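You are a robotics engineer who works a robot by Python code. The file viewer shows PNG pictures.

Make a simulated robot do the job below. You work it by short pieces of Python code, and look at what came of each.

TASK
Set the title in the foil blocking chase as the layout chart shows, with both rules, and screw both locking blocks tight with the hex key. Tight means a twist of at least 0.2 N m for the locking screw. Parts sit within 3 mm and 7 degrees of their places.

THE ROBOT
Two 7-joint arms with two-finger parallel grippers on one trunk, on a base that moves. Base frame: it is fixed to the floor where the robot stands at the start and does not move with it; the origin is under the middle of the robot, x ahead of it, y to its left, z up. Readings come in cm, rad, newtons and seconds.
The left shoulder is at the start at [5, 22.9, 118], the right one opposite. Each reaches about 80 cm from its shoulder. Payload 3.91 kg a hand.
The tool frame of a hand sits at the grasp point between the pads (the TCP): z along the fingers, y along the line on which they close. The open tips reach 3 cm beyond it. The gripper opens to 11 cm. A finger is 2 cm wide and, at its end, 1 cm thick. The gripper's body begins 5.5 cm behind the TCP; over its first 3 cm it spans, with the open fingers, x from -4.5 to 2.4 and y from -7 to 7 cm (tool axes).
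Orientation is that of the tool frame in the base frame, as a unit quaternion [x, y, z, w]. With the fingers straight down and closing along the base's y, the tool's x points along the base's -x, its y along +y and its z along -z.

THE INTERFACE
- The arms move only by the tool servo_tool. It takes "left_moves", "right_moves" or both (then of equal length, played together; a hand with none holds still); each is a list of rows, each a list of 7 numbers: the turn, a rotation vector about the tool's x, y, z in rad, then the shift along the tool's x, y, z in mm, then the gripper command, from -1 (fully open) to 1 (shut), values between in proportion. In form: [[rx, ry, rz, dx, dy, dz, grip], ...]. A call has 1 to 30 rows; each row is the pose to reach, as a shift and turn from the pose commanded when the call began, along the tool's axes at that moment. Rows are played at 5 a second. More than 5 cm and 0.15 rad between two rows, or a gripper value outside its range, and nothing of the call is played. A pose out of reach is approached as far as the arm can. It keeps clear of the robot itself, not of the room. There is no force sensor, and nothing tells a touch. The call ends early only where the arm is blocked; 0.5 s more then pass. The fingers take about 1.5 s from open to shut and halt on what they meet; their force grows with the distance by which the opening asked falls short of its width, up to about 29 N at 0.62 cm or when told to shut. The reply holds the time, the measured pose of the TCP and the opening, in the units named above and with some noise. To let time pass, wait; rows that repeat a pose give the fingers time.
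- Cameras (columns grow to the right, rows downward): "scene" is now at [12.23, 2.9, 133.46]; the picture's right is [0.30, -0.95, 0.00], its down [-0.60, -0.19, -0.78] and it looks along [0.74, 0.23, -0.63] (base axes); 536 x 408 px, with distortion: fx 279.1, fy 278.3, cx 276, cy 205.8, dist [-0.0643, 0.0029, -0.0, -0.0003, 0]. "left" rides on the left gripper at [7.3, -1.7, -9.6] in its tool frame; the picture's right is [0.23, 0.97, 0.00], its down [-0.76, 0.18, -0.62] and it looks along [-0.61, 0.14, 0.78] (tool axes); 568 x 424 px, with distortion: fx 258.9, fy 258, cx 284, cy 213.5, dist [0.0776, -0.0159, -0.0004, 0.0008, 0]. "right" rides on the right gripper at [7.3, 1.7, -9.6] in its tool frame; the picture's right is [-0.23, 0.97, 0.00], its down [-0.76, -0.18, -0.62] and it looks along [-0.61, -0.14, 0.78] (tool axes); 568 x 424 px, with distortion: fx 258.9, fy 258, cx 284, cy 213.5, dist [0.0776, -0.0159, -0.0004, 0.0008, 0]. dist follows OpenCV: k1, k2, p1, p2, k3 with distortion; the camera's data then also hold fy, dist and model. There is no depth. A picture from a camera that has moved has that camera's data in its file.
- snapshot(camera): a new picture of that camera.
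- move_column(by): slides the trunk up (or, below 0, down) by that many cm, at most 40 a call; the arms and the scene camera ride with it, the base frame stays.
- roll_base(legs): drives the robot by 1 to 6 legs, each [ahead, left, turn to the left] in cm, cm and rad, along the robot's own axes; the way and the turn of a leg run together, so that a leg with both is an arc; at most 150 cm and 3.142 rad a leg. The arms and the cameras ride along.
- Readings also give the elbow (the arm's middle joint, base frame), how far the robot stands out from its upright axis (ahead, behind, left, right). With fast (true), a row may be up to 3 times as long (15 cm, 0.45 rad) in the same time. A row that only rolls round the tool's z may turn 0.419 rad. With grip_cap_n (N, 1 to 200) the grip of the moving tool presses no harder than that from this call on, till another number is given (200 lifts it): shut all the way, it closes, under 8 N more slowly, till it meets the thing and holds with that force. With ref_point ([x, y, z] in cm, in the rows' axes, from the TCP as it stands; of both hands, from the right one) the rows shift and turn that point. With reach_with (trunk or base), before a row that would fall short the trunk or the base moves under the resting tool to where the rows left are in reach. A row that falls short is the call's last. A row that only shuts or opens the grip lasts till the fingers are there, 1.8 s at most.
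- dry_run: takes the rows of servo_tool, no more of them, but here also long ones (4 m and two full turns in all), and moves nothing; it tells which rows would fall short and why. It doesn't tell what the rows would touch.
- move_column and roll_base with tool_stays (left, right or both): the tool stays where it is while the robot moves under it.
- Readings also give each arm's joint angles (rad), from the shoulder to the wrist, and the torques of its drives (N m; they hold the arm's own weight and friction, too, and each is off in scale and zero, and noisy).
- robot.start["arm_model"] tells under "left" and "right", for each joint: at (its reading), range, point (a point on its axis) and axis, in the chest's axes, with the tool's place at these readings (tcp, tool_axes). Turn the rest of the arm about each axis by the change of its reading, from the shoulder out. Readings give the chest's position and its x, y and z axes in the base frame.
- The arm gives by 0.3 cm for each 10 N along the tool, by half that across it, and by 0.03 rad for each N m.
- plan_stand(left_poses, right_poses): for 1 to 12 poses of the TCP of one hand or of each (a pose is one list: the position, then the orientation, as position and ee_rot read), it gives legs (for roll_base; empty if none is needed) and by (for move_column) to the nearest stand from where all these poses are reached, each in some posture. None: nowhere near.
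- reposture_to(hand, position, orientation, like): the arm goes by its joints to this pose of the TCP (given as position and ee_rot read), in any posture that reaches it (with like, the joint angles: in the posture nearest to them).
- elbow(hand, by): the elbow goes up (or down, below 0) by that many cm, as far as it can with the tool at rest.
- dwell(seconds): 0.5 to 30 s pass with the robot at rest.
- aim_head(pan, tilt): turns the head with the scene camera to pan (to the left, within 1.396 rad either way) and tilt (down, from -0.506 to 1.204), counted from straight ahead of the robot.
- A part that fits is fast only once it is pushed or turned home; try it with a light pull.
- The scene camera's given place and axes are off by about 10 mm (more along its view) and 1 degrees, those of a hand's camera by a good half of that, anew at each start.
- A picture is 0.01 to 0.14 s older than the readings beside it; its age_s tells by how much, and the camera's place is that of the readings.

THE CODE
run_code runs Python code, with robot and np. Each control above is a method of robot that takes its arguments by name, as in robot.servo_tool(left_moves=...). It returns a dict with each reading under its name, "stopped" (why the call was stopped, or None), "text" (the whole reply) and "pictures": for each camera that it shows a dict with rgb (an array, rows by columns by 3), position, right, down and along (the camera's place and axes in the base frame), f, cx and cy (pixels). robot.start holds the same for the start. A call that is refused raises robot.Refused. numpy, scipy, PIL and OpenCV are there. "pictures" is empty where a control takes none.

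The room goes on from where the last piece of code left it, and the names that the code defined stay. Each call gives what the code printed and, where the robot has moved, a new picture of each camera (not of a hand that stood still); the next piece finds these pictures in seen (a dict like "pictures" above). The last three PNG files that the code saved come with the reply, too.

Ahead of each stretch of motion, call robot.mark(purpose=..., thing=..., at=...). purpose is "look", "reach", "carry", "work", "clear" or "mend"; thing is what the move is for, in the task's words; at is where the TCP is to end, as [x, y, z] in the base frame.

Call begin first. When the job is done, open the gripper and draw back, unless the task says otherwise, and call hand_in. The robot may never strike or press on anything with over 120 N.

Request:
begin()

```text
The code runs in /workdir/runs/start0.
clock: 0.0
left_position: [29.55, 38.89, 120.03]
left_ee_rot: [0.0, 1.0, 0.0, 0.001]
left_gripper_width: 10.98
left_joint angles: [0.291, 2.0, 0.176, 2.011, 2.166, -1.796, 0.485]
left_joint torques: [3.68, 6.89, 7.4, -2.63, 0.03, -0.1, 0.03]
left_elbow: [3.26, 51.14, 131.21]
right_position: [34.65, 6.66, 116.95]
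right_ee_rot: [0.0, 1.0, 0.0, 0.001]
right_gripper_width: 11.01
right_joint angles: [1.751, 0.0, -1.175, 1.592, -1.368, 1.957, -1.473]
right_joint torques: [13.17, 1.46, 5.76, -2.71, -0.05, -0.24, -0.27]
right_elbow: [35.47, -20.96, 124.28]
trunk travel left (down, up): [-40.0, 10.3]
robot x, y, heading: [0.13, -0.31, 0.005]
stands out: [41.1, 29.5, 58.1, 29.5]
chest position: [0.07, 0.03, 118.05]
chest axes: [[1.0, 0.0, 0.0], [0.0, 1.0, 0.0], [0.0, 0.0, 1.0]]
head pan, tilt: [0.302, 0.681]
at 0 s; pictures: scene, right, left
```

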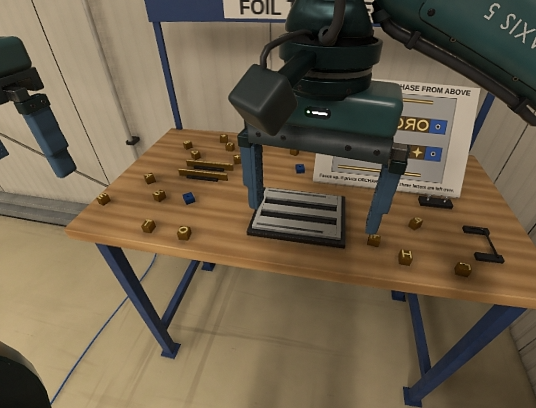

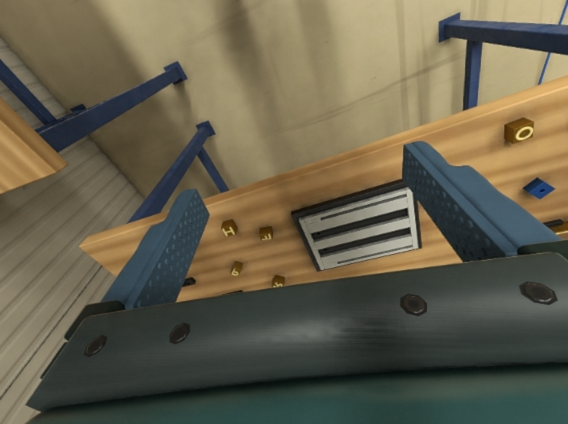

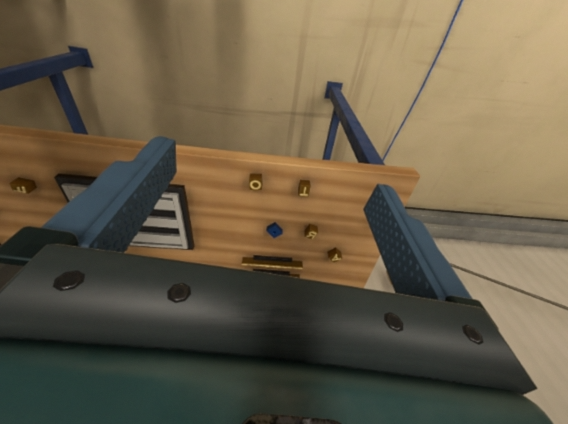

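```python
import json, cv2
from PIL import Image
s=robot.start
for k,v in s.items():
    if k not in('pictures','text'): print(k, v)
for k,p in s['pictures'].items():
    print(k,{a:b for a,b in p.items() if a!='rgb'})
def big(p,name,box=None,k=3):
    im=p['rgb'] if isinstance(p,dict) else p
    if box: im=im[box[1]:box[3],box[0]:box[2]]
    Image.fromarray(cv2.resize(np.ascontiguousarray(im),None,fx=k,fy=k,interpolation=cv2.INTER_CUBIC)).save(name)
big(s['pictures']['scene'],'a.png',(60,60,536,320),3)
print([m for m in dir(robot) if not m.startswith('_')])
```

```text
stopped None
clock 0.0
left_position [29.55, 38.89, 120.03]
left_ee_rot [0.0, 1.0, 0.0, 0.001]
left_gripper_width 10.98
left_joint angles [0.291, 2.0, 0.176, 2.011, 2.166, -1.796, 0.485]
left_joint torques [3.68, 6.89, 7.4, -2.63, 0.03, -0.1, 0.03]
left_elbow [3.26, 51.14, 131.21]
right_position [34.65, 6.66, 116.95]
right_ee_rot [0.0, 1.0, 0.0, 0.001]
right_gripper_width 11.01
right_joint angles [1.751, 0.0, -1.175, 1.592, -1.368, 1.957, -1.473]
right_joint torques [13.17, 1.46, 5.76, -2.71, -0.05, -0.24, -0.27]
right_elbow [35.47, -20.96, 124.28]
trunk travel left (down, up) [-40.0, 10.3]
robot x, y, heading [0.13, -0.31, 0.005]
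stands out [41.1, 29.5, 58.1, 29.5]
chest position [0.07, 0.03, 118.05]
chest axes [[1.0, 0.0, 0.0], [0.0, 1.0, 0.0], [0.0, 0.0, 1.0]]
head pan, tilt [0.302, 0.681]
arm_model {'left': {'at': [0.29182, 1.99927, 0.17593, 2.01079, 2.16543, -1.79629, 0.48485], 'range': [[-1.15192, 2.96706], [-0.40143, 2.56563], [-2.56563, 2.56563], [0.03491, 2.51327], [-2.86234, 2.86234], [-2.00713, 2.00713], [-3.00197, 3.00197]], 'point': [[5.0, 16.46, 0.0], [5.0, 22.9, 0.0], [3.89, 31.36, 3.7], [3.09, 50.95, 13.21], [11.92, 48.18, 16.46], [29.51, 38.94, 21.04], [29.52, 38.93, 15.54]], 'axis': [[0.0, -1.0, 0.0], [0.9577, 0.0, 0.2877], [0.1196, -0.9096, -0.3979], [0.4254, 0.4091, -0.8073], [-0.8625, 0.4533, -0.2248], [-0.4652, -0.8852, 0.0001], [-0.0011, 0.0007, 1.0]], 'slides': [False, False, False, False, False, False, False], 'tcp': [29.53, 38.92, 2.04], 'tool_axes': [[-1.0, -0.001, -0.0011], [-0.001, 1.0, -0.0007], [0.0011, -0.0007, -1.0]]}, 'right': {'at': [1.75039, -0.00035, -1.17478, 1.59261, -1.36764, 1.95582, -1.47271], 'range': [[-1.15192, 2.96706], [-0.40143, 2.56563], [-2.56563, 2.56563], [0.03491, 2.51327], [-2.86234, 2.86234], [-2.00713, 2.00713], [-3.00197, 3.00197]], 'point': [[5.0, -16.46, 0.0], [5.0, -22.9, 0.0], [14.15, -22.9, 1.66], [35.36, -21.04, 6.3], [36.46, -12.15, 10.28], [34.61, 6.67, 17.94], [34.61, 6.67, 12.44]], 'axis': [[0.0, -1.0, 0.0], [0.1786, 0.0, -0.9839], [0.9839, 0.0004, 0.1786], [-0.1647, -0.3858, 0.9078], [-0.0907, 0.9224, 0.3755], [-0.9952, -0.0979, 0.0001], [-0.0001, 0.0, -1.0]], 'slides': [False, False, False, False, False, False, False], 'tcp': [34.61, 6.67, -1.06], 'tool_axes': [[-1.0, 0.0001, 0.0001], [0.0001, 1.0, 0.0], [-0.0001, 0.0, -1.0]]}}
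scene {'position': array([ 12.23,   2.9 , 133.46]), 'right': array([ 0.2971, -0.9549,  0.    ]), 'down': array([-0.6007, -0.1869, -0.7773]), 'along': array([ 0.7423,  0.2309, -0.6291]), 'f': 279.1, 'cx': 276.0, 'cy': 205.8, 'fy': 278.3, 'dist': array([-0.0643,  0.0029, -0.    , -0.0003,  0.    ]), 'model': 'radial', 'age_s': 0.042}
right {'position': array([ 27.2 ,   8.34, 126.55]), 'right': array([2.265e-01, 9.740e-01, 4.000e-04]), 'down': array([ 0.7609, -0.1772,  0.6243]), 'along': array([ 0.6081, -0.1411, -0.7812]), 'f': 258.9, 'cx': 284.0, 'cy': 213.5, 'fy': 258.0, 'dist': array([ 0.0776, -0.0159, -0.0004,  0.0008,  0.    ]), 'model': 'radial', 'age_s': 0.036}
left {'position': array([ 22.28,  37.26, 129.58]), 'right': array([-0.2285,  0.9735, -0.0011]), 'down': array([0.7614, 0.1794, 0.623 ]), 'along': array([ 0.6067,  0.1415, -0.7823]), 'f': 258.9, 'cx': 284.0, 'cy': 213.5, 'fy': 258.0, 'dist': array([ 0.0776, -0.0159, -0.0004,  0.0008,  0.    ]), 'model': 'radial', 'age_s': 0.03}
['Refused', 'start']
at 0 s; pictures: a.png
```

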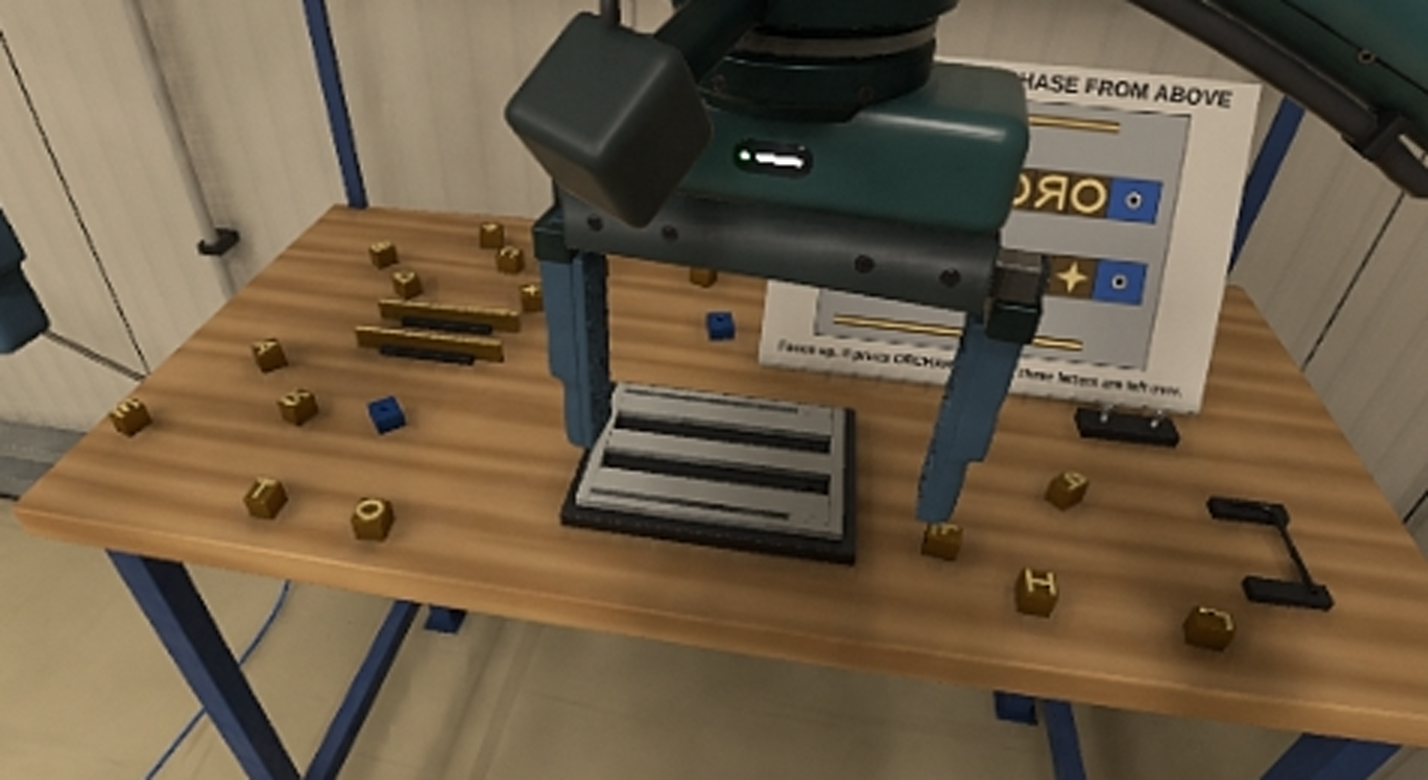

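```python
from scipy.spatial.transform import Rotation as Rot
from scipy.optimize import least_squares
np.set_printoptions(precision=3,suppress=True,linewidth=150)
def Kof(p): return np.array([[p['f'],0,p['cx']],[0,p.get('fy',p['f']),p['cy']],[0,0,1.]])
def Rof(p): return np.stack([p['right'],p['down'],p['along']],1).astype(float)
def ray(p,uv):
    n=cv2.undistortPointsIter(np.array(uv,float).reshape(-1,1,2),Kof(p),np.array(p['dist'],float),None,None,(3,50,1e-9)).reshape(-1,2)
    d=np.c_[n,np.ones(len(n))]@Rof(p).T
    d/=np.linalg.norm(d,axis=1)[:,None]
    return d if np.ndim(uv)>1 else d[0]
def onz(p,uv,z):
    d=ray(p,uv);o=np.array(p['position'])
    t=(z-o[2])/d[...,2]
    return o+d*np.asarray(t)[...,None]
def proj(p,X):
    X=np.array(X,float);Y=(X.reshape(-1,3)-p['position'])@Rof(p)
    x=Y[:,0]/Y[:,2];y=Y[:,1]/Y[:,2];k1,k2,p1,p2,k3=p['dist'];r2=x*x+y*y
    a=1+k1*r2+k2*r2*r2+k3*r2**3
    xd=x*a+2*p1*x*y+p2*(r2+2*x*x);yd=y*a+p1*(r2+2*y*y)+2*p2*x*y
    uv=np.c_[p['f']*xd+p['cx'],p.get('fy',p['f'])*yd+p['cy']]
    return uv if X.ndim>1 else uv[0]
def tri(obs):
    A=np.zeros((3,3));b=np.zeros(3)
    for p,uv in obs:
        d=ray(p,uv);M=np.eye(3)-np.outer(d,d);A+=M;b+=M@p['position']
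    X=np.linalg.solve(A,b)
    return X,[np.round(proj(p,X)-uv,1) for p,uv in obs]
P0=s['pictures']
print(tri([(P0['scene'],(183.3,229.7)),(P0['left'],(255.5,184.5)),(P0['right'],(525,133))]))
print(tri([(P0['scene'],(188.3,195)),(P0['left'],(275,231)),(P0['right'],(541,189))]))
print(tri([(P0['scene'],(406.5,253)),(P0['right'],(229,232))]))
print(tri([(P0['scene'],(66,231)),(P0['left'],(420,173))]))
big(P0['left'],'b.png',(0,120,440,320),3)
big(P0['right'],'c.png',(70,100,568,320),3)
```

```text
(array([49.637, 37.795, 88.637]), [array([-3.3,  1.3]), array([-1.8,  4.7]), array([-5. , -1.9])])
(array([61.292, 43.774, 88.282]), [array([-3.6,  3.4]), array([-2.5,  5.8]), array([-3.7, -0.9])])
(array([ 66.218, -14.626,  80.226]), [array([-1.1,  0.9]), array([-0.7,  1.3])])
(array([41.545, 67.224, 86.461]), [array([-3.5,  2.7]), array([-3.9,  4.3])])
at 0 s; pictures: b.png, c.png
```

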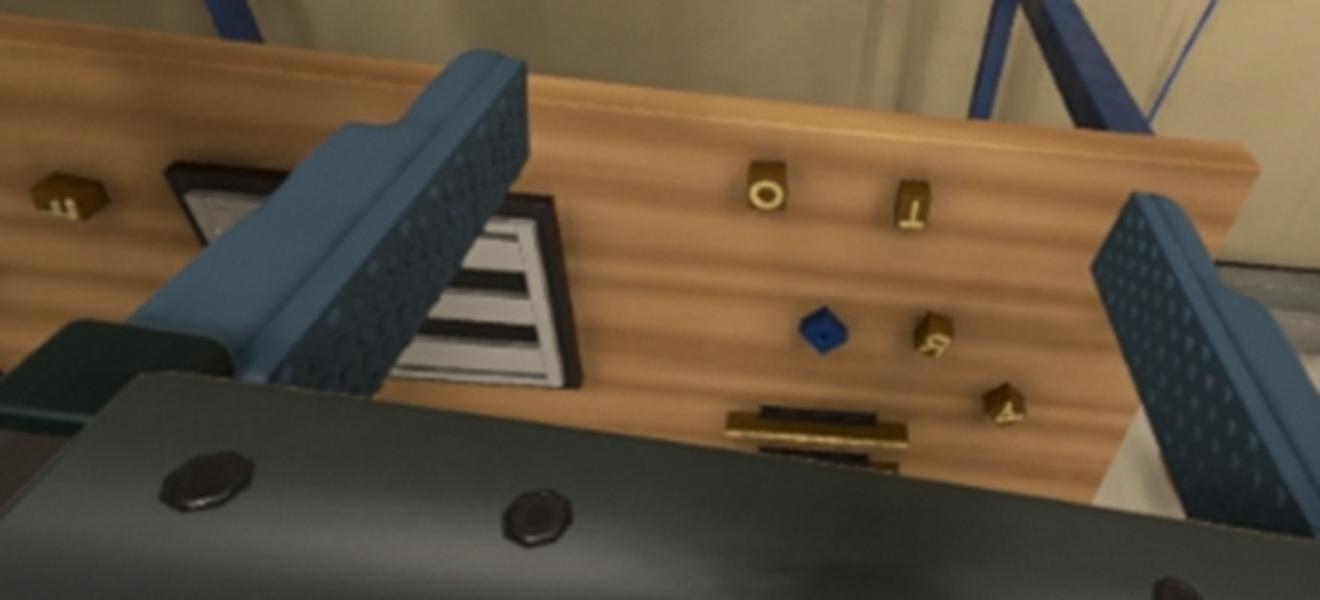

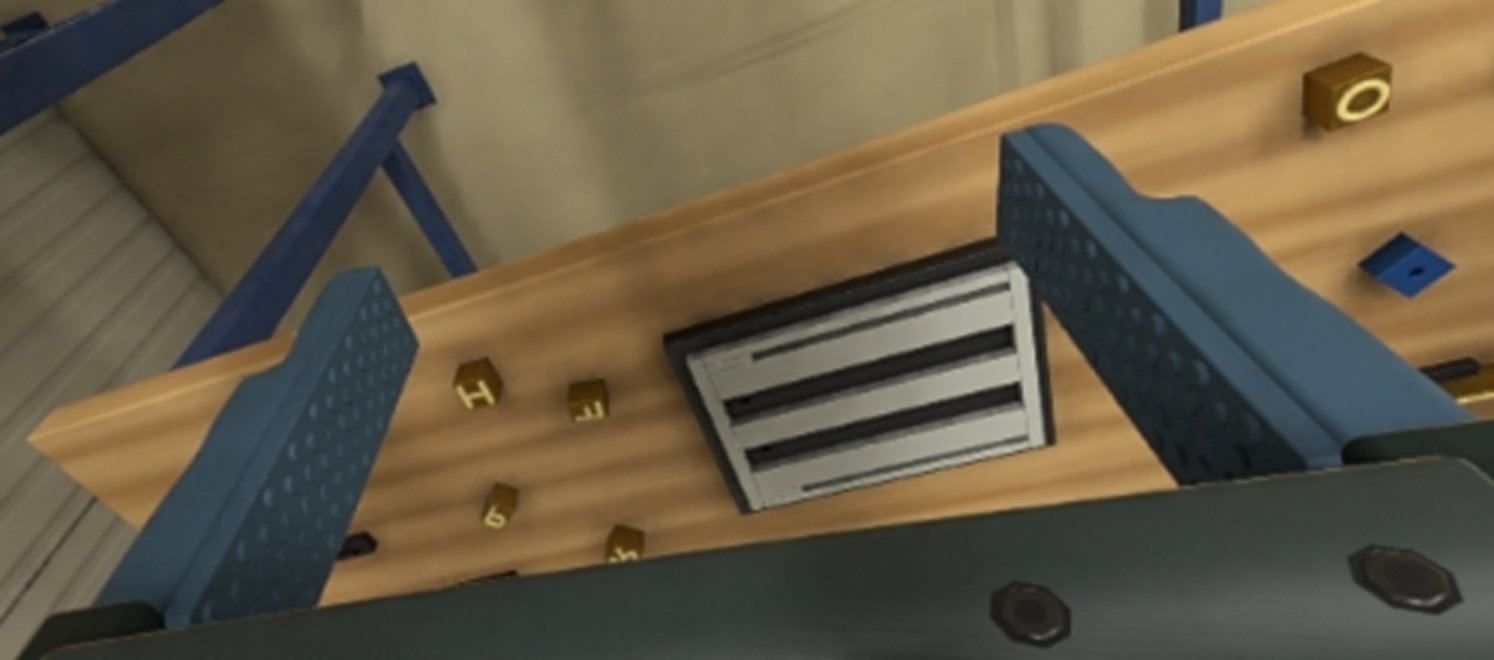

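```python
from scipy.spatial.transform import Slerp
from scipy.interpolate import CubicSpline, PchipInterpolator
RD=Rot.from_quat([0,1,0,0])
def Rz(deg): return Rot.from_euler('z',deg,degrees=True)
def down(yaw=0): return Rz(yaw)*RD
cmd={'left':[np.array([29.54,38.9,120.03]),RD,-1.0],'right':[np.array([34.63,6.66,116.95]),RD,-1.0]}
last=s
def G(w): return float(np.clip(1-2*w/11.0,-1,1))
def meas(h,r=None):
    r=r or last
    return np.array(r[h+'_position']),Rot.from_quat(r[h+'_ee_rot'])
def rel(h,poses):
    p0,R0,_=cmd[h]
    return [list(map(float,np.r_[(R0.inv()*R).as_rotvec(),R0.inv().apply(p-p0)*10,g])) for p,R,g in poses]
def seg(a,b,step=4.0,rstep=0.13,n=None,ease=True):
    d=np.linalg.norm(b[0]-a[0]);rv=(b[1]*a[1].inv()).as_rotvec();an=np.linalg.norm(rv)
    if n is None: n=max(1,int(np.ceil(max(d/step,an/rstep)*(1.25 if ease else 1)-1e-6)))
    t=np.arange(1,n+1)/n
    if ease: t=t-0.25*np.sin(2*np.pi*t)/(2*np.pi)
    return [(a[0]+(b[0]-a[0])*u,Rot.from_rotvec(rv*u)*a[1],a[2]+(b[2]-a[2])*u) for u in t]
def path(h,wps,start=None):
    # wps: list of (pos,R,grip,dict)
    a=tuple(start or cmd[h]);out=[]
    for w in wps:
        b=(np.array(w[0],float) if w[0] is not None else a[0],w[1] if w[1] is not None else a[1],w[2] if w[2] is not None else a[2])
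        out+=seg(a,b,**(w[3] if len(w)>3 else {}));a=b
    return out
def report(r,hs):
    for h in hs:
        p,R=meas(h,r)
        print(h,'pos',p,'err',p-cmd[h][0],'roterr deg',np.degrees((R*cmd[h][1].inv()).as_rotvec()).round(2),'w',r[h+'_gripper_width'],'q',r[h+'_joint angles'])
    if r['stopped']: print('STOPPED',r['stopped'],r['text'])
def play(left=None,right=None,quiet=False,**kw):
    global last
    P={h:v for h,v in(('left',left),('right',right)) if v}
    n=max(len(v) for v in P.values())
    for h in P: P[h]=list(P[h])+[P[h][-1]]*(n-len(P[h]))
    k=int(np.ceil(n/30));m=int(np.ceil(n/k))
    for i in range(0,n,m):
        r=robot.servo_tool(**{h+'_moves':rel(h,v[i:i+m]) for h,v in P.items()},**kw);last=r
        for h,v in P.items(): cmd[h]=list(v[i:i+m][-1])
        if r['stopped']: break
    if not quiet or r['stopped']: report(r,P)
    return r
def dry(h,poses):
    r=robot.dry_run(**{h+'_moves':rel(h,poses)});return r['text']
robot.mark(purpose='look',thing='layout chart',at=[44,-24,110])
r=play(right=path('right',[([44,-24,110],down(0),-1)]))
print(r['text'])
```

```text
right pos [ 44.13 -24.23 109.97] err [ 0.13 -0.23 -0.03] roterr deg [ 0.11 -0.11  0.  ] w 11.01 q [1.801, 0.922, -1.513, 1.819, -1.372, 1.768, -2.22]
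clock: 2.7
left_position: [29.56, 38.9, 120.04]
left_ee_rot: [0.0, 1.0, 0.0, 0.001]
left_gripper_width: 10.98
left_joint angles: [0.291, 2.0, 0.176, 2.011, 2.166, -1.796, 0.485]
left_joint torques: [3.5, 7.39, 7.06, -2.58, 0.0, -0.03, 0.06]
left_elbow: [2.83, 51.01, 131.26]
right_position: [44.13, -24.23, 109.97]
right_ee_rot: [0.0, 1.0, 0.001, 0.001]
right_gripper_width: 11.01
right_joint angles: [1.801, 0.922, -1.513, 1.819, -1.372, 1.768, -2.22]
right_joint torques: [12.28, -1.26, 6.09, -2.07, -0.07, -0.28, -0.15]
right_elbow: [24.66, -46.42, 122.67]
right joints allow a turn about the tool's z of: [5.236, -0.698]
trunk travel left (down, up): [-40.0, 10.3]
robot x, y, heading: [0.13, -0.31, 0.005]
stands out: [48.8, 29.5, 58.1, 52.7]
chest position: [0.07, 0.03, 118.04]
chest axes: [[1.0, 0.0, 0.0], [0.0, 1.0, 0.0], [0.0, 0.0, 1.0]]
head pan, tilt: [0.302, 0.681]
at 3 s; pictures: scene, right
```

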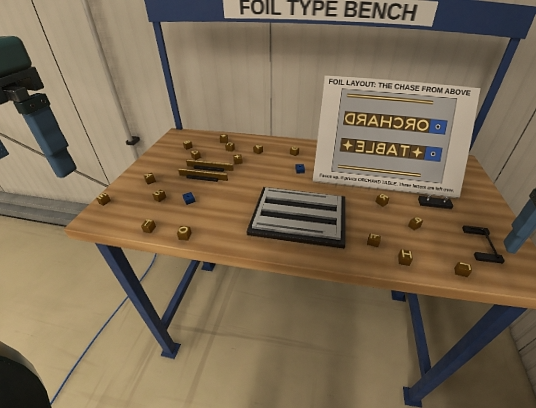

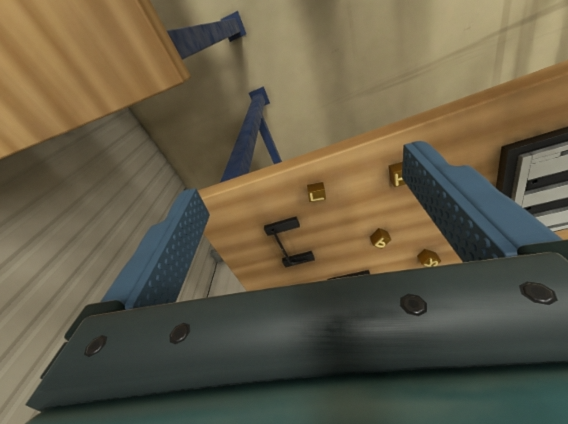

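```python
def snap(cam,n=4):
    ps=[robot.snapshot(camera=cam)['pictures'][cam] for _ in range(n)]
    p=dict(ps[0]);p['rgb']=np.mean([q['rgb'].astype(float) for q in ps],0).round().astype(np.uint8)
    for k in('position','right','down','along'): p[k]=np.mean([q[k] for q in ps],0)
    return p
S1=snap('scene',6);R1=snap('right',4)
big(S1,'a.png',(305,68,490,215),7)
big(S1,'b.png',(85,120,325,250),6)
big(S1,'c.png',(330,185,520,290),7)
print(robot.snapshot(camera='scene')['text'])
```

```text
taken
at 3 s; pictures: a.png, b.png, c.png
```

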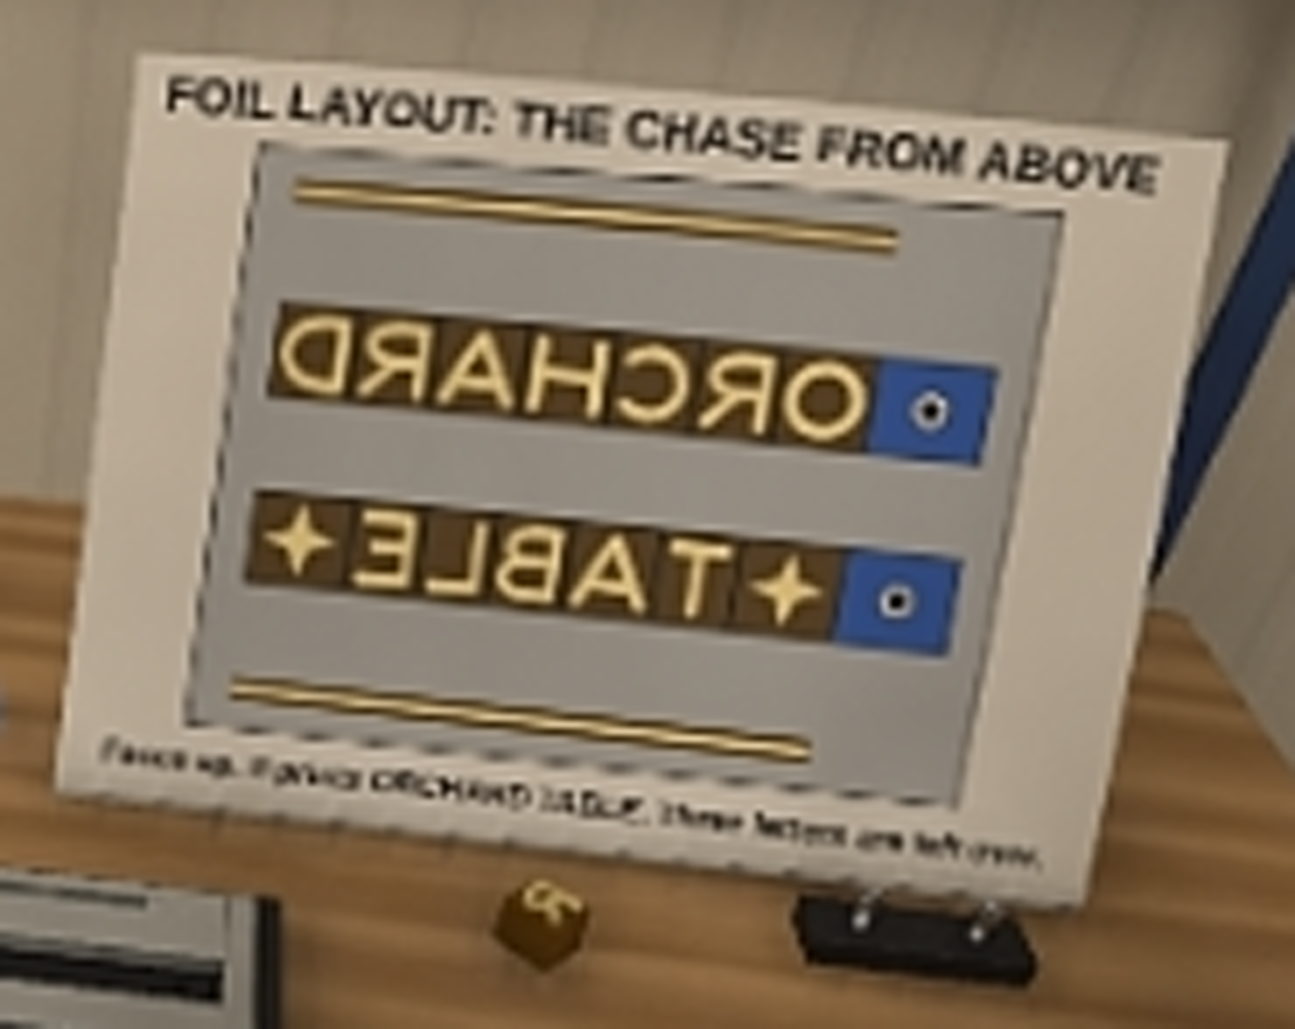

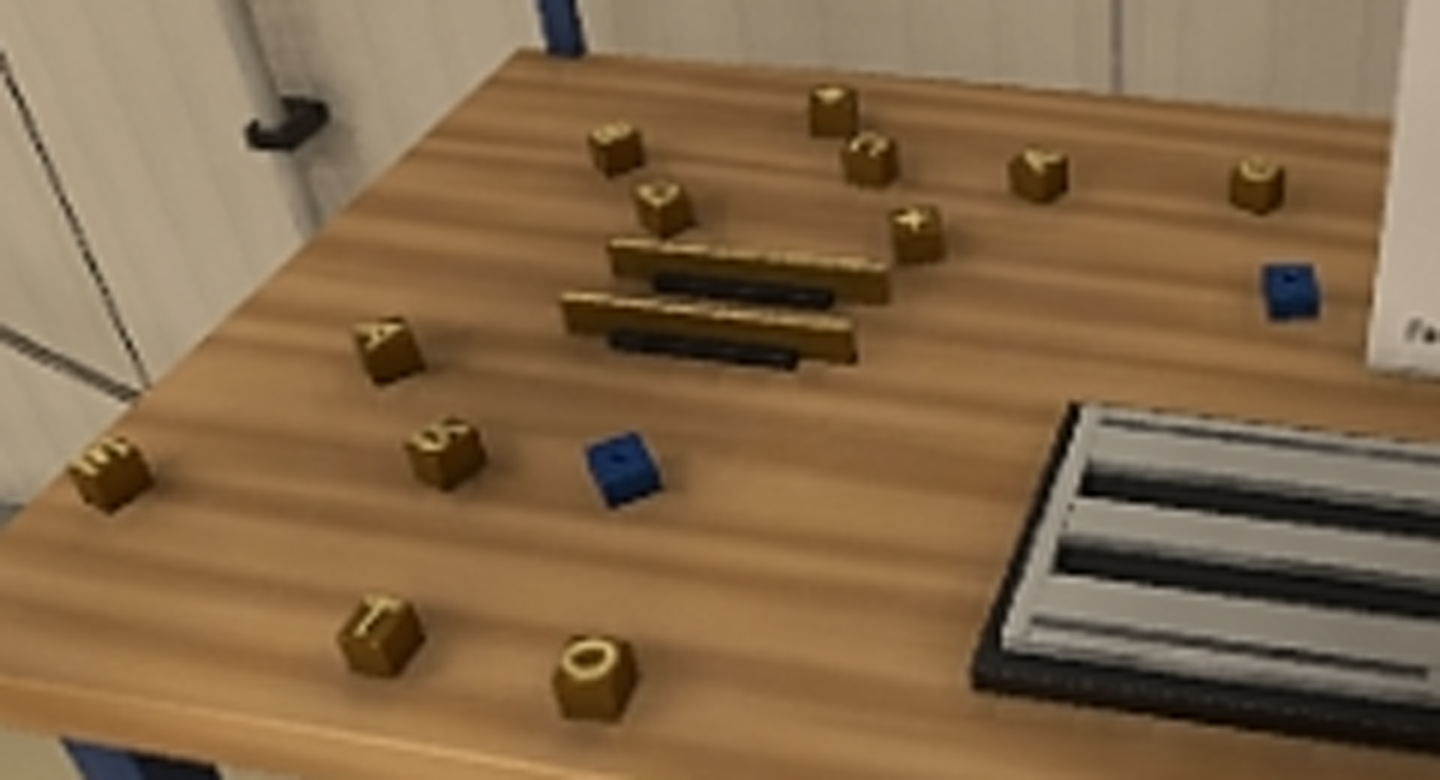

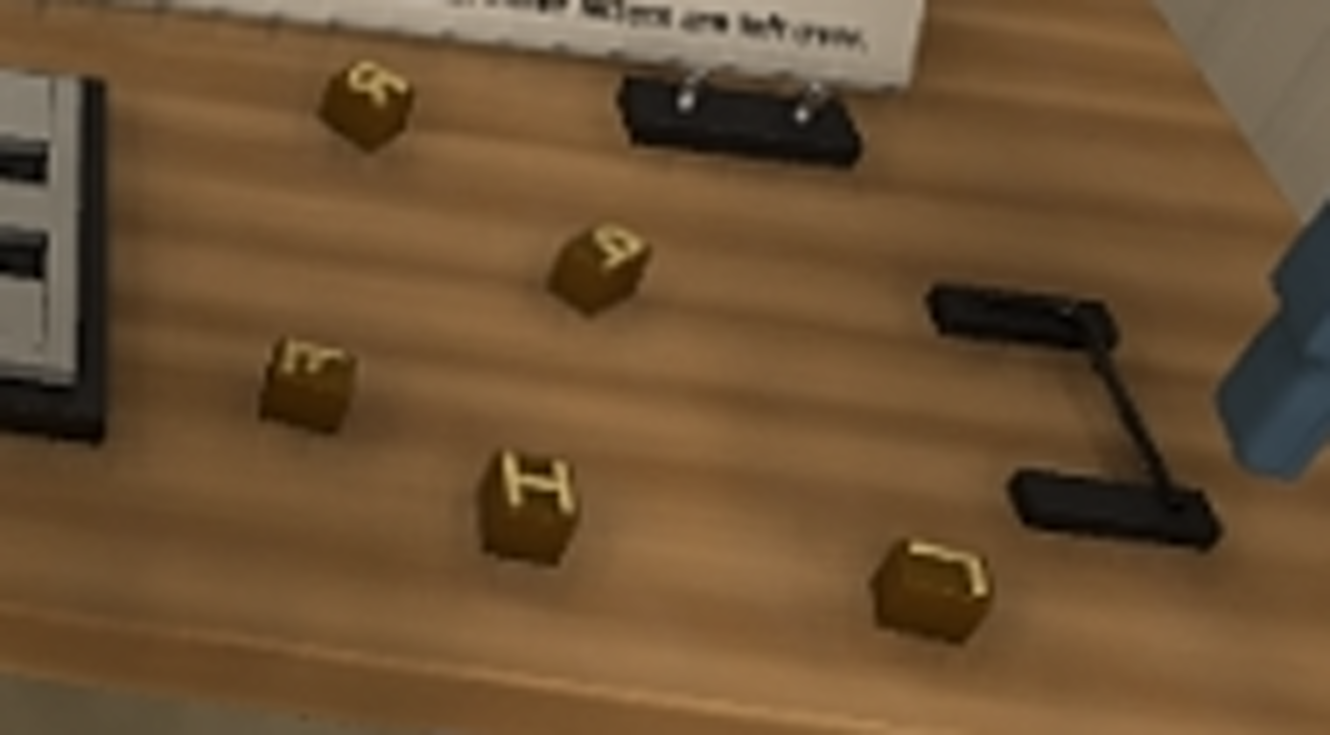

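```python
def corr(p,c):
    q=dict(p);R=Rof(p);R2=R@Rot.from_rotvec(c[3:]).as_matrix()
    q['position']=np.array(p['position'])+R@c[:3];q['right'],q['down'],q['along']=R2.T
    return q
obs=[]
for n,uv in dict(O=(182.6,229.6),T=(147.6,221.7),Rl=(157.9,192.4),Al=(147.9,175.4),b1=(187.6,195.9),H=(406.3,253.4),F=(374.6,235.3),P=(417.7,219.3),Rr=(383.1,196.3),L=(463.9,265.7),f1=(170,352),f2=(412,397)).items(): obs.append(('scene',S1,n,uv))
for n,uv in dict(O=(255,184.3),T=(303.3,191),Rl=(311.3,234.7),Al=(335.7,257),b1=(274.7,231.7),F=(19.7,189.3),f2=(80,57),f1=(334,90)).items(): obs.append(('left',P0['left'],n,uv))
for n,uv in dict(O=(523.7,133),b1=(541.7,190),H=(228.7,231),F=(266.3,236.7),P=(235,271.7),f2=(176,73),f1=(449,27)).items(): obs.append(('right',P0['right'],n,uv))
for n,uv in dict(L=(316,196),P=(381,241),Rr=(431,262),f2=(233,26)).items(): obs.append(('right',R1,n,uv))
names=sorted({o[2] for o in obs})
def unpack(x):
    C={c:x[6*i:6*i+6] for i,c in enumerate(('scene','left','right'))}
    X={n:np.r_[x[20+2*i:22+2*i],0.5 if n[0]=='f' else x[19] if n=='b1' else x[18]] for i,n in enumerate(names)}
    return C,X
def res(x):
    C,X=unpack(x);r=[]
    for c,p,n,uv in obs: r+=list((proj(corr(p,C[c]),X[n])-uv)/(2.5 if n[0]=='f' else 0.7))
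    for c in C: 
        k=1 if c=='scene' else .6
        r+=list(C[c][:3]/(0.7*k))+list(C[c][3:]/(0.012*k))
    return np.array(r)
x0=np.r_[np.zeros(18),85,84,np.concatenate([onz(S1,[o[3] for o in obs if o[2]==n][0],0 if n[0]=='f' else 85)[:2] for n in names])]
so=least_squares(res,x0);C,X=unpack(so.x);print(C,X,so.cost,sep='\n')
print(np.sqrt(np.diag(np.linalg.inv(so.jac.T@so.jac)))[:22])
Sc=corr(S1,C['scene']);zt=so.x[18]
for n,uv in dict(E=(102,460),B=(612,133),D=(657,190),st1=(832,96),C=(870,143),st2=(912,218),A2=(1037,160),G=(1257,168),b2=(1289,277),r1a=(562,298),r1b=(853,324),r2a=(609,245),r2b=(888,268)).items():
    print(n,onz(Sc,np.array(uv)/6+(84.6,119.6),zt))
for n,uv in dict(tl=(66,231),tbl=(172,128),tr=(535,302),ch1=(247,231),ch2=(345,243),ch3=(345,196),ch4=(263,187),ca=(313,182),cb=(461,198),scr=(436,200),k1=(482,230),k2=(497,256)).items():
    print(n,onz(Sc,uv,zt-2.5))
```

```text
{'scene': array([-1.234, -1.978,  0.576, -0.044,  0.009, -0.003]), 'left': array([ 0.506,  1.693, -0.053,  0.019, -0.014,  0.01 ]), 'right': array([-1.717, -1.948,  0.459, -0.025,  0.01 ,  0.008])}
{'Al': array([66.108, 59.732, 87.413]), 'F': array([61.355, -4.843, 87.413]), 'H': array([ 58.248, -11.672,  87.413]), 'L': array([ 58.265, -24.088,  87.413]), 'O': array([49.947, 37.779, 87.413]), 'P': array([ 70.467, -14.907,  87.413]), 'Rl': array([60.314, 52.091, 87.413]), 'Rr': array([77.568, -6.468, 87.413]), 'T': array([49.572, 47.463, 87.413]), 'b1': array([61.712, 43.926, 87.235]), 'f1': array([49.043, 65.359,  0.5  ]), 'f2': array([ 49.499, -40.525,   0.5  ])}
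304.36175911098246
[0.471 0.421 0.311 0.006 0.006 0.003 0.351 0.325 0.325 0.006 0.005 0.004 0.337 0.32  0.31  0.005 0.005 0.004 0.391 0.503 0.521 0.574]
E [54.14  65.983 87.413]
B [87.477 59.327 87.413]
D [82.497 53.528 87.413]
st1 [95.378 49.026 87.413]
C [90.779 44.473 87.413]
st2 [83.939 38.945 87.413]
A2 [91.802 34.692 87.413]
G [94.716 22.668 87.413]
b2 [84.468 18.401 87.413]
r1a [71.675 52.785 87.413]
r1b [73.94  37.806 87.413]
r2a [76.747 53.109 87.413]
r2b [79.062 38.194 87.413]
tl [42.354 68.008 84.913]
tbl [99.702 73.857 84.913]
tr [ 54.729 -38.804  84.913]
ch1 [56.289 24.656 84.913]
ch2 [59.526  1.282 84.913]
ch3 [77.154  3.293 84.913]
ch4 [74.082 26.656 84.913]
ca [80.909 13.235 84.913]
cb [ 86.63  -29.339  84.913]
scr [ 83.332 -21.934  84.913]
k1 [ 74.188 -32.324  84.913]
k2 [ 65.862 -33.884  84.913]
at 3 s; pictures: none, as the robot has not moved
```

```python
obs=[o for o in obs if not(o[0]=='right' and o[2]=='f2')]+[('right',P0['right'],'f2',(205,130)),('right',R1,'f2',(259,97))]
so=least_squares(res,x0);C,X=unpack(so.x);print(C,X,so.cost,sep='\n')
for c,p,n,uv in obs: print(c,n,proj(corr(p,C[c]),X[n])-uv)
Sc=corr(S1,C['scene']);zt=so.x[18]
for n,uv in dict(E=(102,460),B=(612,133),D=(657,190),st1=(832,96),C=(870,143),st2=(912,218),A2=(1037,160),G=(1257,168),b2=(1289,277),r1a=(562,298),r1b=(853,324),r2a=(609,245),r2b=(888,268)).items():
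    print(n,onz(Sc,np.array(uv)/6+(84.6,119.6),zt))
for n,uv in dict(tl=(66,231),tbl=(172,128),tr=(535,302),ch1=(247,231),ch2=(345,243),ch3=(345,196),ch4=(263,187),ca=(313,182),cb=(461,198),scr=(436,200),k1=(482,230),k2=(497,256)).items():
    print(n,onz(Sc,uv,zt-2.5))
R1c=corr(R1,C['right'])
for uv in[(189,77),(152,0),(0,158)]: print('side table',onz(R1c,uv,zt-2.5),onz(R1c,uv,75))
print(onz(R1c,(233,26),0))
```

```text
{'scene': array([-0.351, -0.034,  0.799, -0.013, -0.005, -0.01 ]), 'left': array([ 0.253,  0.292, -0.255, -0.01 , -0.002, -0.002]), 'right': array([-0.484, -0.185,  0.093,  0.008, -0.01 ,  0.002])}
{'Al': array([66.679, 60.78 , 87.221]), 'F': array([62.031, -4.599, 87.221]), 'H': array([ 58.651, -11.583,  87.221]), 'L': array([ 58.965, -23.703,  87.221]), 'O': array([50.224, 38.185, 87.221]), 'P': array([ 70.878, -14.638,  87.221]), 'Rl': array([60.694, 52.761, 87.221]), 'Rr': array([78.031, -6.197, 87.221]), 'T': array([49.663, 47.73 , 87.221]), 'b1': array([62.487, 44.598, 86.53 ]), 'f1': array([48.94 , 65.997,  0.5  ]), 'f2': array([ 62.912, -41.19 ,   0.5  ])}
11.069723279819005
scene O [ 0.212 -0.409]
scene T [0.071 0.267]
scene Rl [ 0.067 -0.292]
scene Al [-0.062  0.304]
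scene b1 [-0.021  0.022]
scene H [-0.201 -0.122]
scene F [-0.418  0.281]
scene P [-0.568  0.602]
scene Rr [-0.15  0.15]
scene L [ 0.856 -0.611]
scene f1 [ 0.055 -1.145]
scene f2 [0.7   0.179]
left O [ 0.329 -0.261]
left T [0.068 0.153]
left Rl [ 0.041 -0.226]
left Al [-0.039  0.231]
left b1 [-0.029  0.173]
left F [-0.173  0.06 ]
left f2 [0.124 1.187]
left f1 [-1.599  0.814]
right O [-0.145 -0.094]
right b1 [-0.026 -0.111]
right H [-0.234 -0.007]
right F [-0.061  0.326]
right P [ 0.047 -0.368]
right f1 [ 0.225 -1.668]
right L [ 0.467 -0.366]
right P [-0.288  0.579]
right Rr [-0.065  0.082]
right f2 [ 0.02  -1.286]
right f2 [-0.033 -0.109]
E [54.208 66.671 87.221]
B [89.475 61.593 87.221]
D [84.096 55.291 87.221]
st1 [97.979 51.216 87.221]
C [92.965 46.26  87.221]
st2 [85.59  40.251 87.221]
A2 [94.013 36.153 87.221]
G [97.082 23.83  87.221]
b2 [86.078 19.174 87.221]
r1a [72.583 53.996 87.221]
r1b [74.968 38.693 87.221]
r2a [77.959 54.575 87.221]
r2b [80.39  39.287 87.221]
tl [42.136 68.106 84.721]
tbl [102.782  77.505  84.721]
tr [ 55.392 -38.053  84.721]
ch1 [56.678 24.781 84.721]
ch2 [60.097  1.449 84.721]
ch3 [78.354  3.723 84.721]
ch4 [75.142 27.319 84.721]
ca [82.313 13.85  84.721]
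cb [ 88.229 -28.944  84.721]
scr [ 84.788 -21.545  84.721]
k1 [ 75.255 -31.844  84.721]
k2 [ 66.69  -33.329  84.721]
side table [ 40.428 -35.84   84.721] [ 41.479 -39.394  75.   ]
side table [ 33.441 -36.221  84.721] [ 32.54  -39.881  75.   ]
side table [ 44.385 -65.936  84.721] [ 46.542 -77.899  75.   ]
[ 38.204 -43.436   0.   ]
at 3 s; pictures: none, as the robot has not moved
```

```python
robot.mark(purpose='look',thing='foil blocking chase',at=[44,-24,110])
r=robot.aim_head(pan=0.0,tilt=1.05);print(r['text'])
q=down(8).as_quat()
print(robot.plan_stand(left_poses=[[98,51,89,*q],[54,66,89,*q],[67,14,90,*down(98).as_quat()]],right_poses=[[85,-21,89,*q],[70,-32,89,*q]])['text'])
```

```text
clock: 4.0
left_position: [29.55, 38.89, 120.03]
left_ee_rot: [0.0, 1.0, 0.0, 0.001]
left_gripper_width: 10.98
left_joint angles: [0.291, 2.0, 0.176, 2.011, 2.166, -1.796, 0.485]
left_joint torques: [3.68, 7.02, 7.38, -2.76, 0.01, -0.08, 0.0]
left_elbow: [2.83, 51.01, 131.26]
right_position: [44.12, -24.19, 109.97]
right_ee_rot: [0.0, 1.0, 0.0, 0.001]
right_gripper_width: 11.01
right_joint angles: [1.801, 0.92, -1.513, 1.82, -1.374, 1.768, -2.218]
right_joint torques: [12.44, -1.61, 6.16, -2.26, -0.01, -0.2, -0.26]
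right_elbow: [24.66, -46.42, 122.67]
trunk travel left (down, up): [-40.0, 10.3]
robot x, y, heading: [0.13, -0.31, 0.005]
stands out: [48.8, 29.5, 58.1, 52.7]
chest position: [0.07, 0.03, 118.04]
chest axes: [[1.0, 0.0, 0.0], [0.0, 1.0, 0.0], [0.0, 0.0, 1.0]]
head pan, tilt: [0.0, 1.051]
legs: None
by: None
at 4 s; pictures: scene
```

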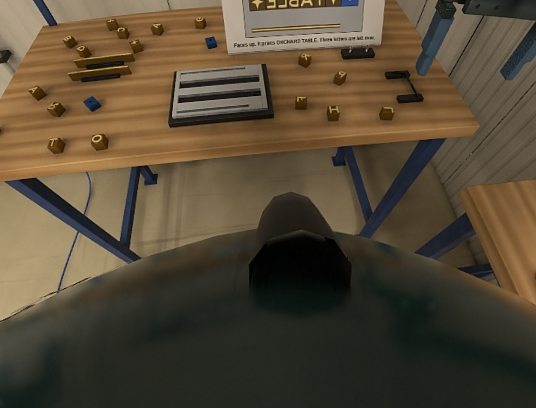

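```python
S2=snap('scene',6);print({k:v for k,v in S2.items() if k!='rgb'})
q=down(8).as_quat();q9=down(98).as_quat()
for L,Rr in [([[98,51,89,*q]],None),([[94,36,89,*q]],None),([[89,61,89,*q]],None),([[86,19,89,*q],[75,46,89,*q9]],None),([[67,14,90,*q9]],[[85,-21,89,*q],[70,-32,89,*q]]),([[110,20,89,*q]],None)]:
    kw={'left_poses':L}
    if Rr: kw['right_poses']=Rr
    print(L,robot.plan_stand(**kw)['text'])
big(S2,'a.png',(0,0,270,170),5)
big(S2,'b.png',(220,0,490,170),5)
```

```text
{'position': array([ 10.32,   0.01, 130.24]), 'right': array([ 0., -1.,  0.]), 'down': array([-0.868, -0.   , -0.497]), 'along': array([ 0.497,  0.   , -0.868]), 'f': 279.1, 'cx': 276.0, 'cy': 205.8, 'fy': 278.3, 'dist': array([-0.064,  0.003, -0.   , -0.   ,  0.   ]), 'model': 'radial', 'age_s': 0.039}
[[98, 51, 89, np.float64(-0.06975647374412532), np.float64(0.9975640502598243), np.float64(0.0), np.float64(0.0)]] legs: [[22.5, 37.5, 0.0], [0.0, 0.0, -1.047]]
by: -10.0
[[94, 36, 89, np.float64(-0.06975647374412532), np.float64(0.9975640502598243), np.float64(0.0), np.float64(0.0)]] legs: [[30.0, 7.5, 0.0], [0.0, 0.0, -0.524]]
by: -10.0
[[89, 61, 89, np.float64(-0.06975647374412532), np.float64(0.9975640502598243), np.float64(0.0), np.float64(0.0)]] legs: [[30.0, 22.5, 0.0], [0.0, 0.0, -0.262]]
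by: -10.0
[[86, 19, 89, np.float64(-0.06975647374412532), np.float64(0.9975640502598243), np.float64(0.0), np.float64(0.0)], [75, 46, 89, np.float64(-0.754709580222772), np.float64(0.6560590289905073), np.float64(0.0), np.float64(0.0)]] legs: [[37.5, -7.5, 0.0]]
by: 0.0
[[67, 14, 90, np.float64(-0.754709580222772), np.float64(0.6560590289905073), np.float64(0.0), np.float64(0.0)]] legs: [[37.5, -7.5, 0.0]]
by: 0.0
[[110, 20, 89, np.float64(-0.06975647374412532), np.float64(0.9975640502598243), np.float64(0.0), np.float64(0.0)]] legs: None
by: None
at 4 s; pictures: scene, a.png, b.png
```

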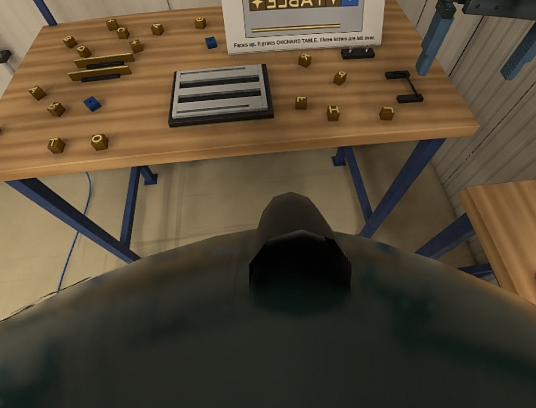

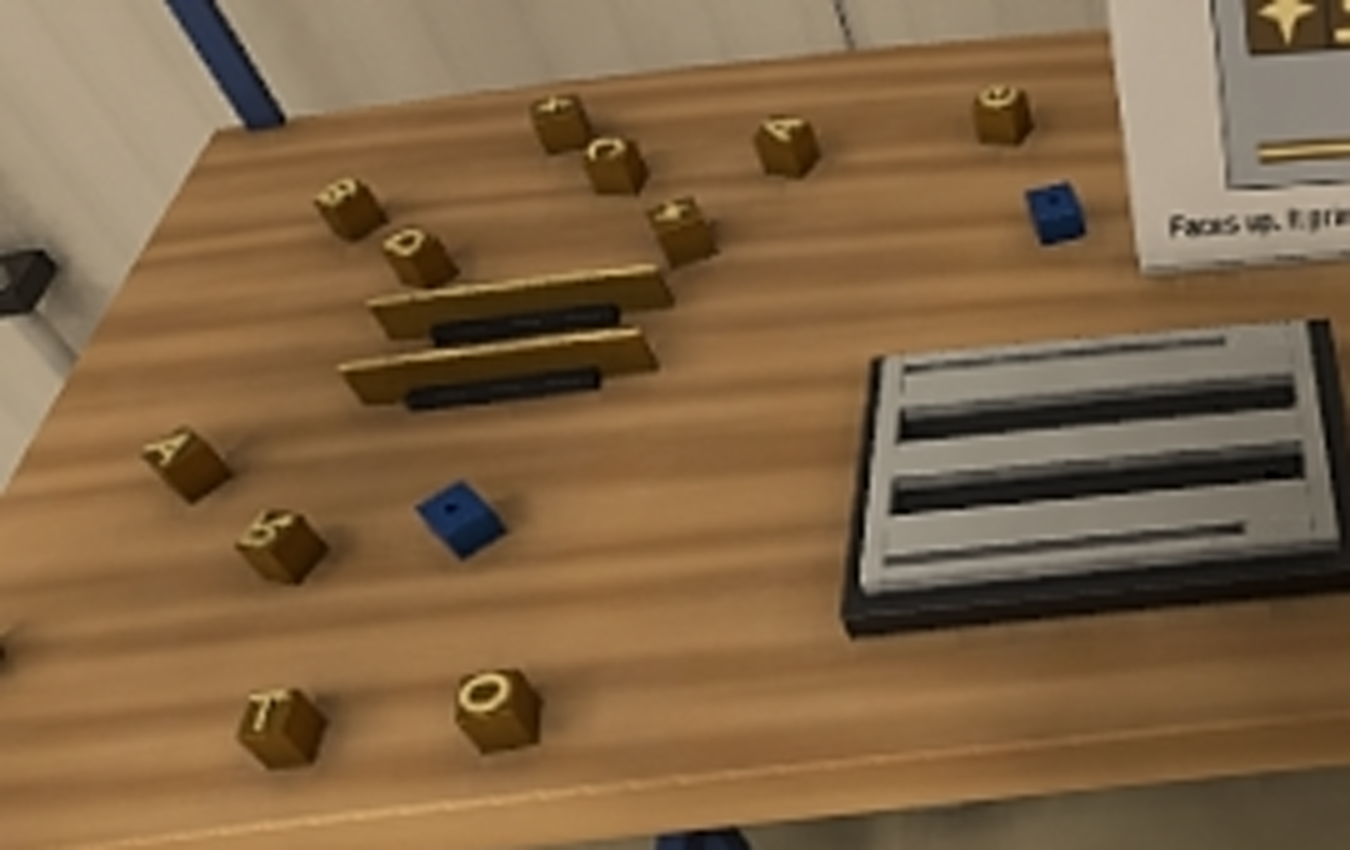

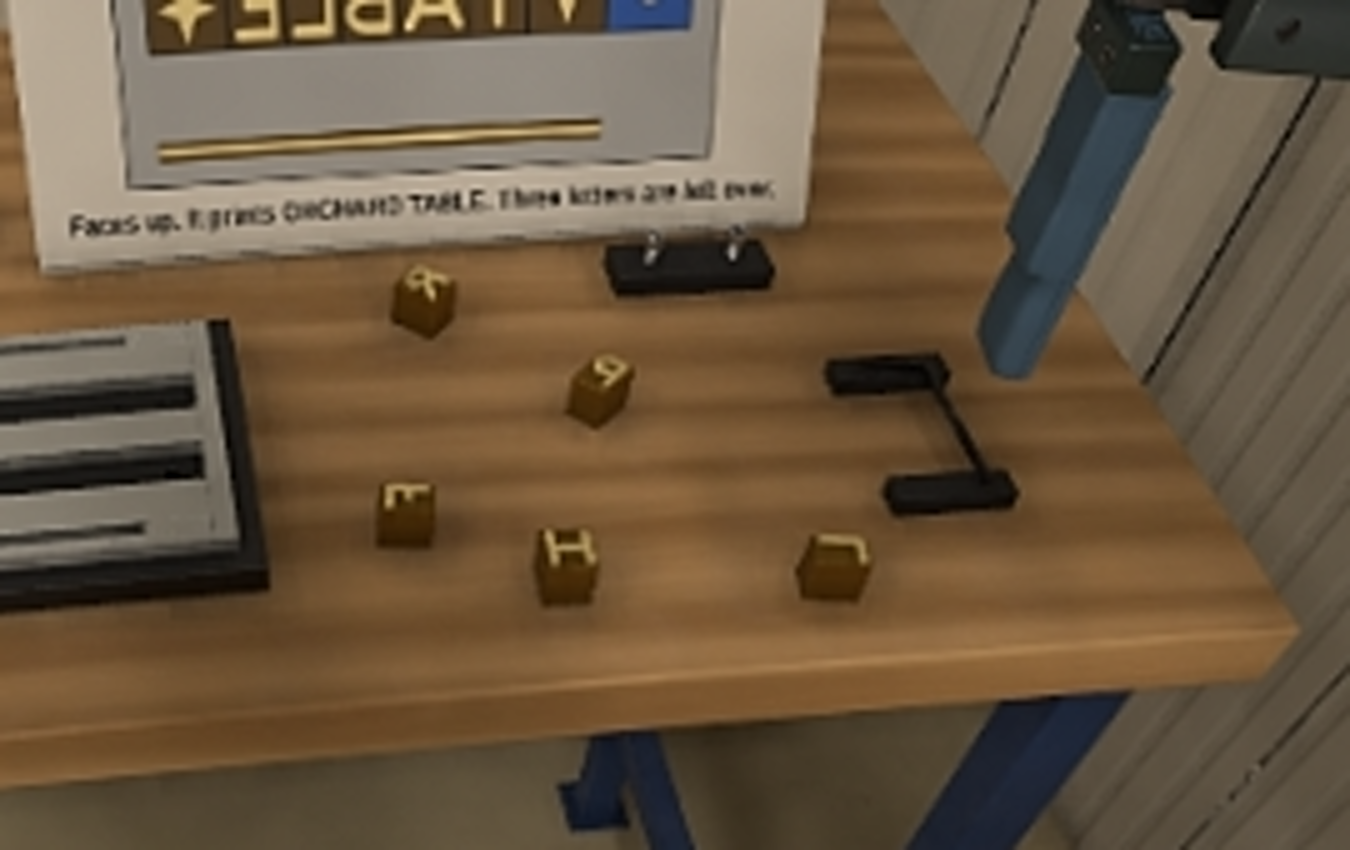

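```python
for n,uv in dict(O=(484,693),T=(265,708),Rl=(266,528),Al=(167,445),b1=(451,508)).items(): obs.append(('scene',S2,n,np.array(uv)/5-0.4))
for n,uv in dict(H=(571,546),F=(407,494),P=(609,370),Rr=(428,281),L=(841,549)).items(): obs.append(('scene',S2,n,np.array(uv)/5-0.4+(220,0)))
so=least_squares(res,so.x);C,X=unpack(so.x);print(C,X,so.cost,sep='\n');zt=so.x[18]
TH=np.radians(8.3)
def T2B(t):
    t=np.array(t,float);c,s_=np.cos(TH),np.sin(TH);o=t.copy();o[...,0]=c*t[...,0]-s_*t[...,1];o[...,1]=s_*t[...,0]+c*t[...,1];return o
def B2T(t):
    t=np.array(t,float);c,s_=np.cos(TH),np.sin(TH);o=t.copy();o[...,0]=c*t[...,0]+s_*t[...,1];o[...,1]=-s_*t[...,0]+c*t[...,1];return o
from PIL import ImageDraw
def top(p,u0,u1,v0,v1,z,k=20,grid=None):
    us=u1-(np.arange(int((u1-u0)*k))+.5)/k;vs=v1-(np.arange(int((v1-v0)*k))+.5)/k
    U,V=np.meshgrid(us,vs,indexing='ij');Pw=T2B(np.stack([U,V,np.full_like(U,z)],-1)).reshape(-1,3)
    uv=proj(p,Pw);Y=(Pw-p['position'])@Rof(p);bad=(Y[:,2]<=0)|((Y[:,0]**2+Y[:,1]**2)>3.0*Y[:,2]**2);uv[bad]=-10
    uv=uv.reshape(*U.shape,2).astype(np.float32)
    im=Image.fromarray(cv2.remap(p['rgb'],uv[...,0],uv[...,1],cv2.INTER_CUBIC))
    if grid:
        d=ImageDraw.Draw(im)
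        for u in np.arange(np.ceil(u0/grid)*grid,u1,grid):
            d.text((2,(u1-u)*k-5),'%g'%u,fill=(0,255,255))
            for v in np.arange(np.ceil(v0/grid)*grid,v1,grid):
                x,y=(v1-v)*k,(u1-u)*k;d.line([x-2,y,x+2,y],fill=(0,255,255));d.line([x,y-2,x,y+2],fill=(0,255,255))
        for v in np.arange(np.ceil(v0/grid)*grid,v1,grid): d.text(((v1-v)*k-5,2),'%g'%v,fill=(0,255,255))
    return im
top(corr(S1,C['scene']),48,110,5,65,zt,20,5).save('a.png')
top(corr(S2,C['scene']),48,110,5,65,zt,20,5).save('b.png')
top(corr(S2,C['scene']),48,90,-50,20,zt,20,5).save('c.png')
```

```text
{'scene': array([-0.451, -0.433,  0.771, -0.02 , -0.005, -0.009]), 'left': array([ 0.329,  0.265, -0.338, -0.009, -0.002, -0.002]), 'right': array([-0.433, -0.176, -0.001,  0.01 , -0.011,  0.001])}
{'Al': array([66.571, 60.821, 87.244]), 'F': array([61.901, -4.554, 87.244]), 'H': array([ 58.598, -11.564,  87.244]), 'L': array([ 58.882, -23.644,  87.244]), 'O': array([50.086, 38.22 , 87.244]), 'P': array([ 70.796, -14.596,  87.244]), 'Rl': array([60.51 , 52.757, 87.244]), 'Rr': array([77.883, -6.168, 87.244]), 'T': array([49.483, 47.805, 87.244]), 'b1': array([62.374, 44.656, 86.479]), 'f1': array([48.578, 65.954,  0.5  ]), 'f2': array([ 62.585, -41.24 ,   0.5  ])}
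13.507373122533535
at 4 s; pictures: a.png, b.png, c.png
```

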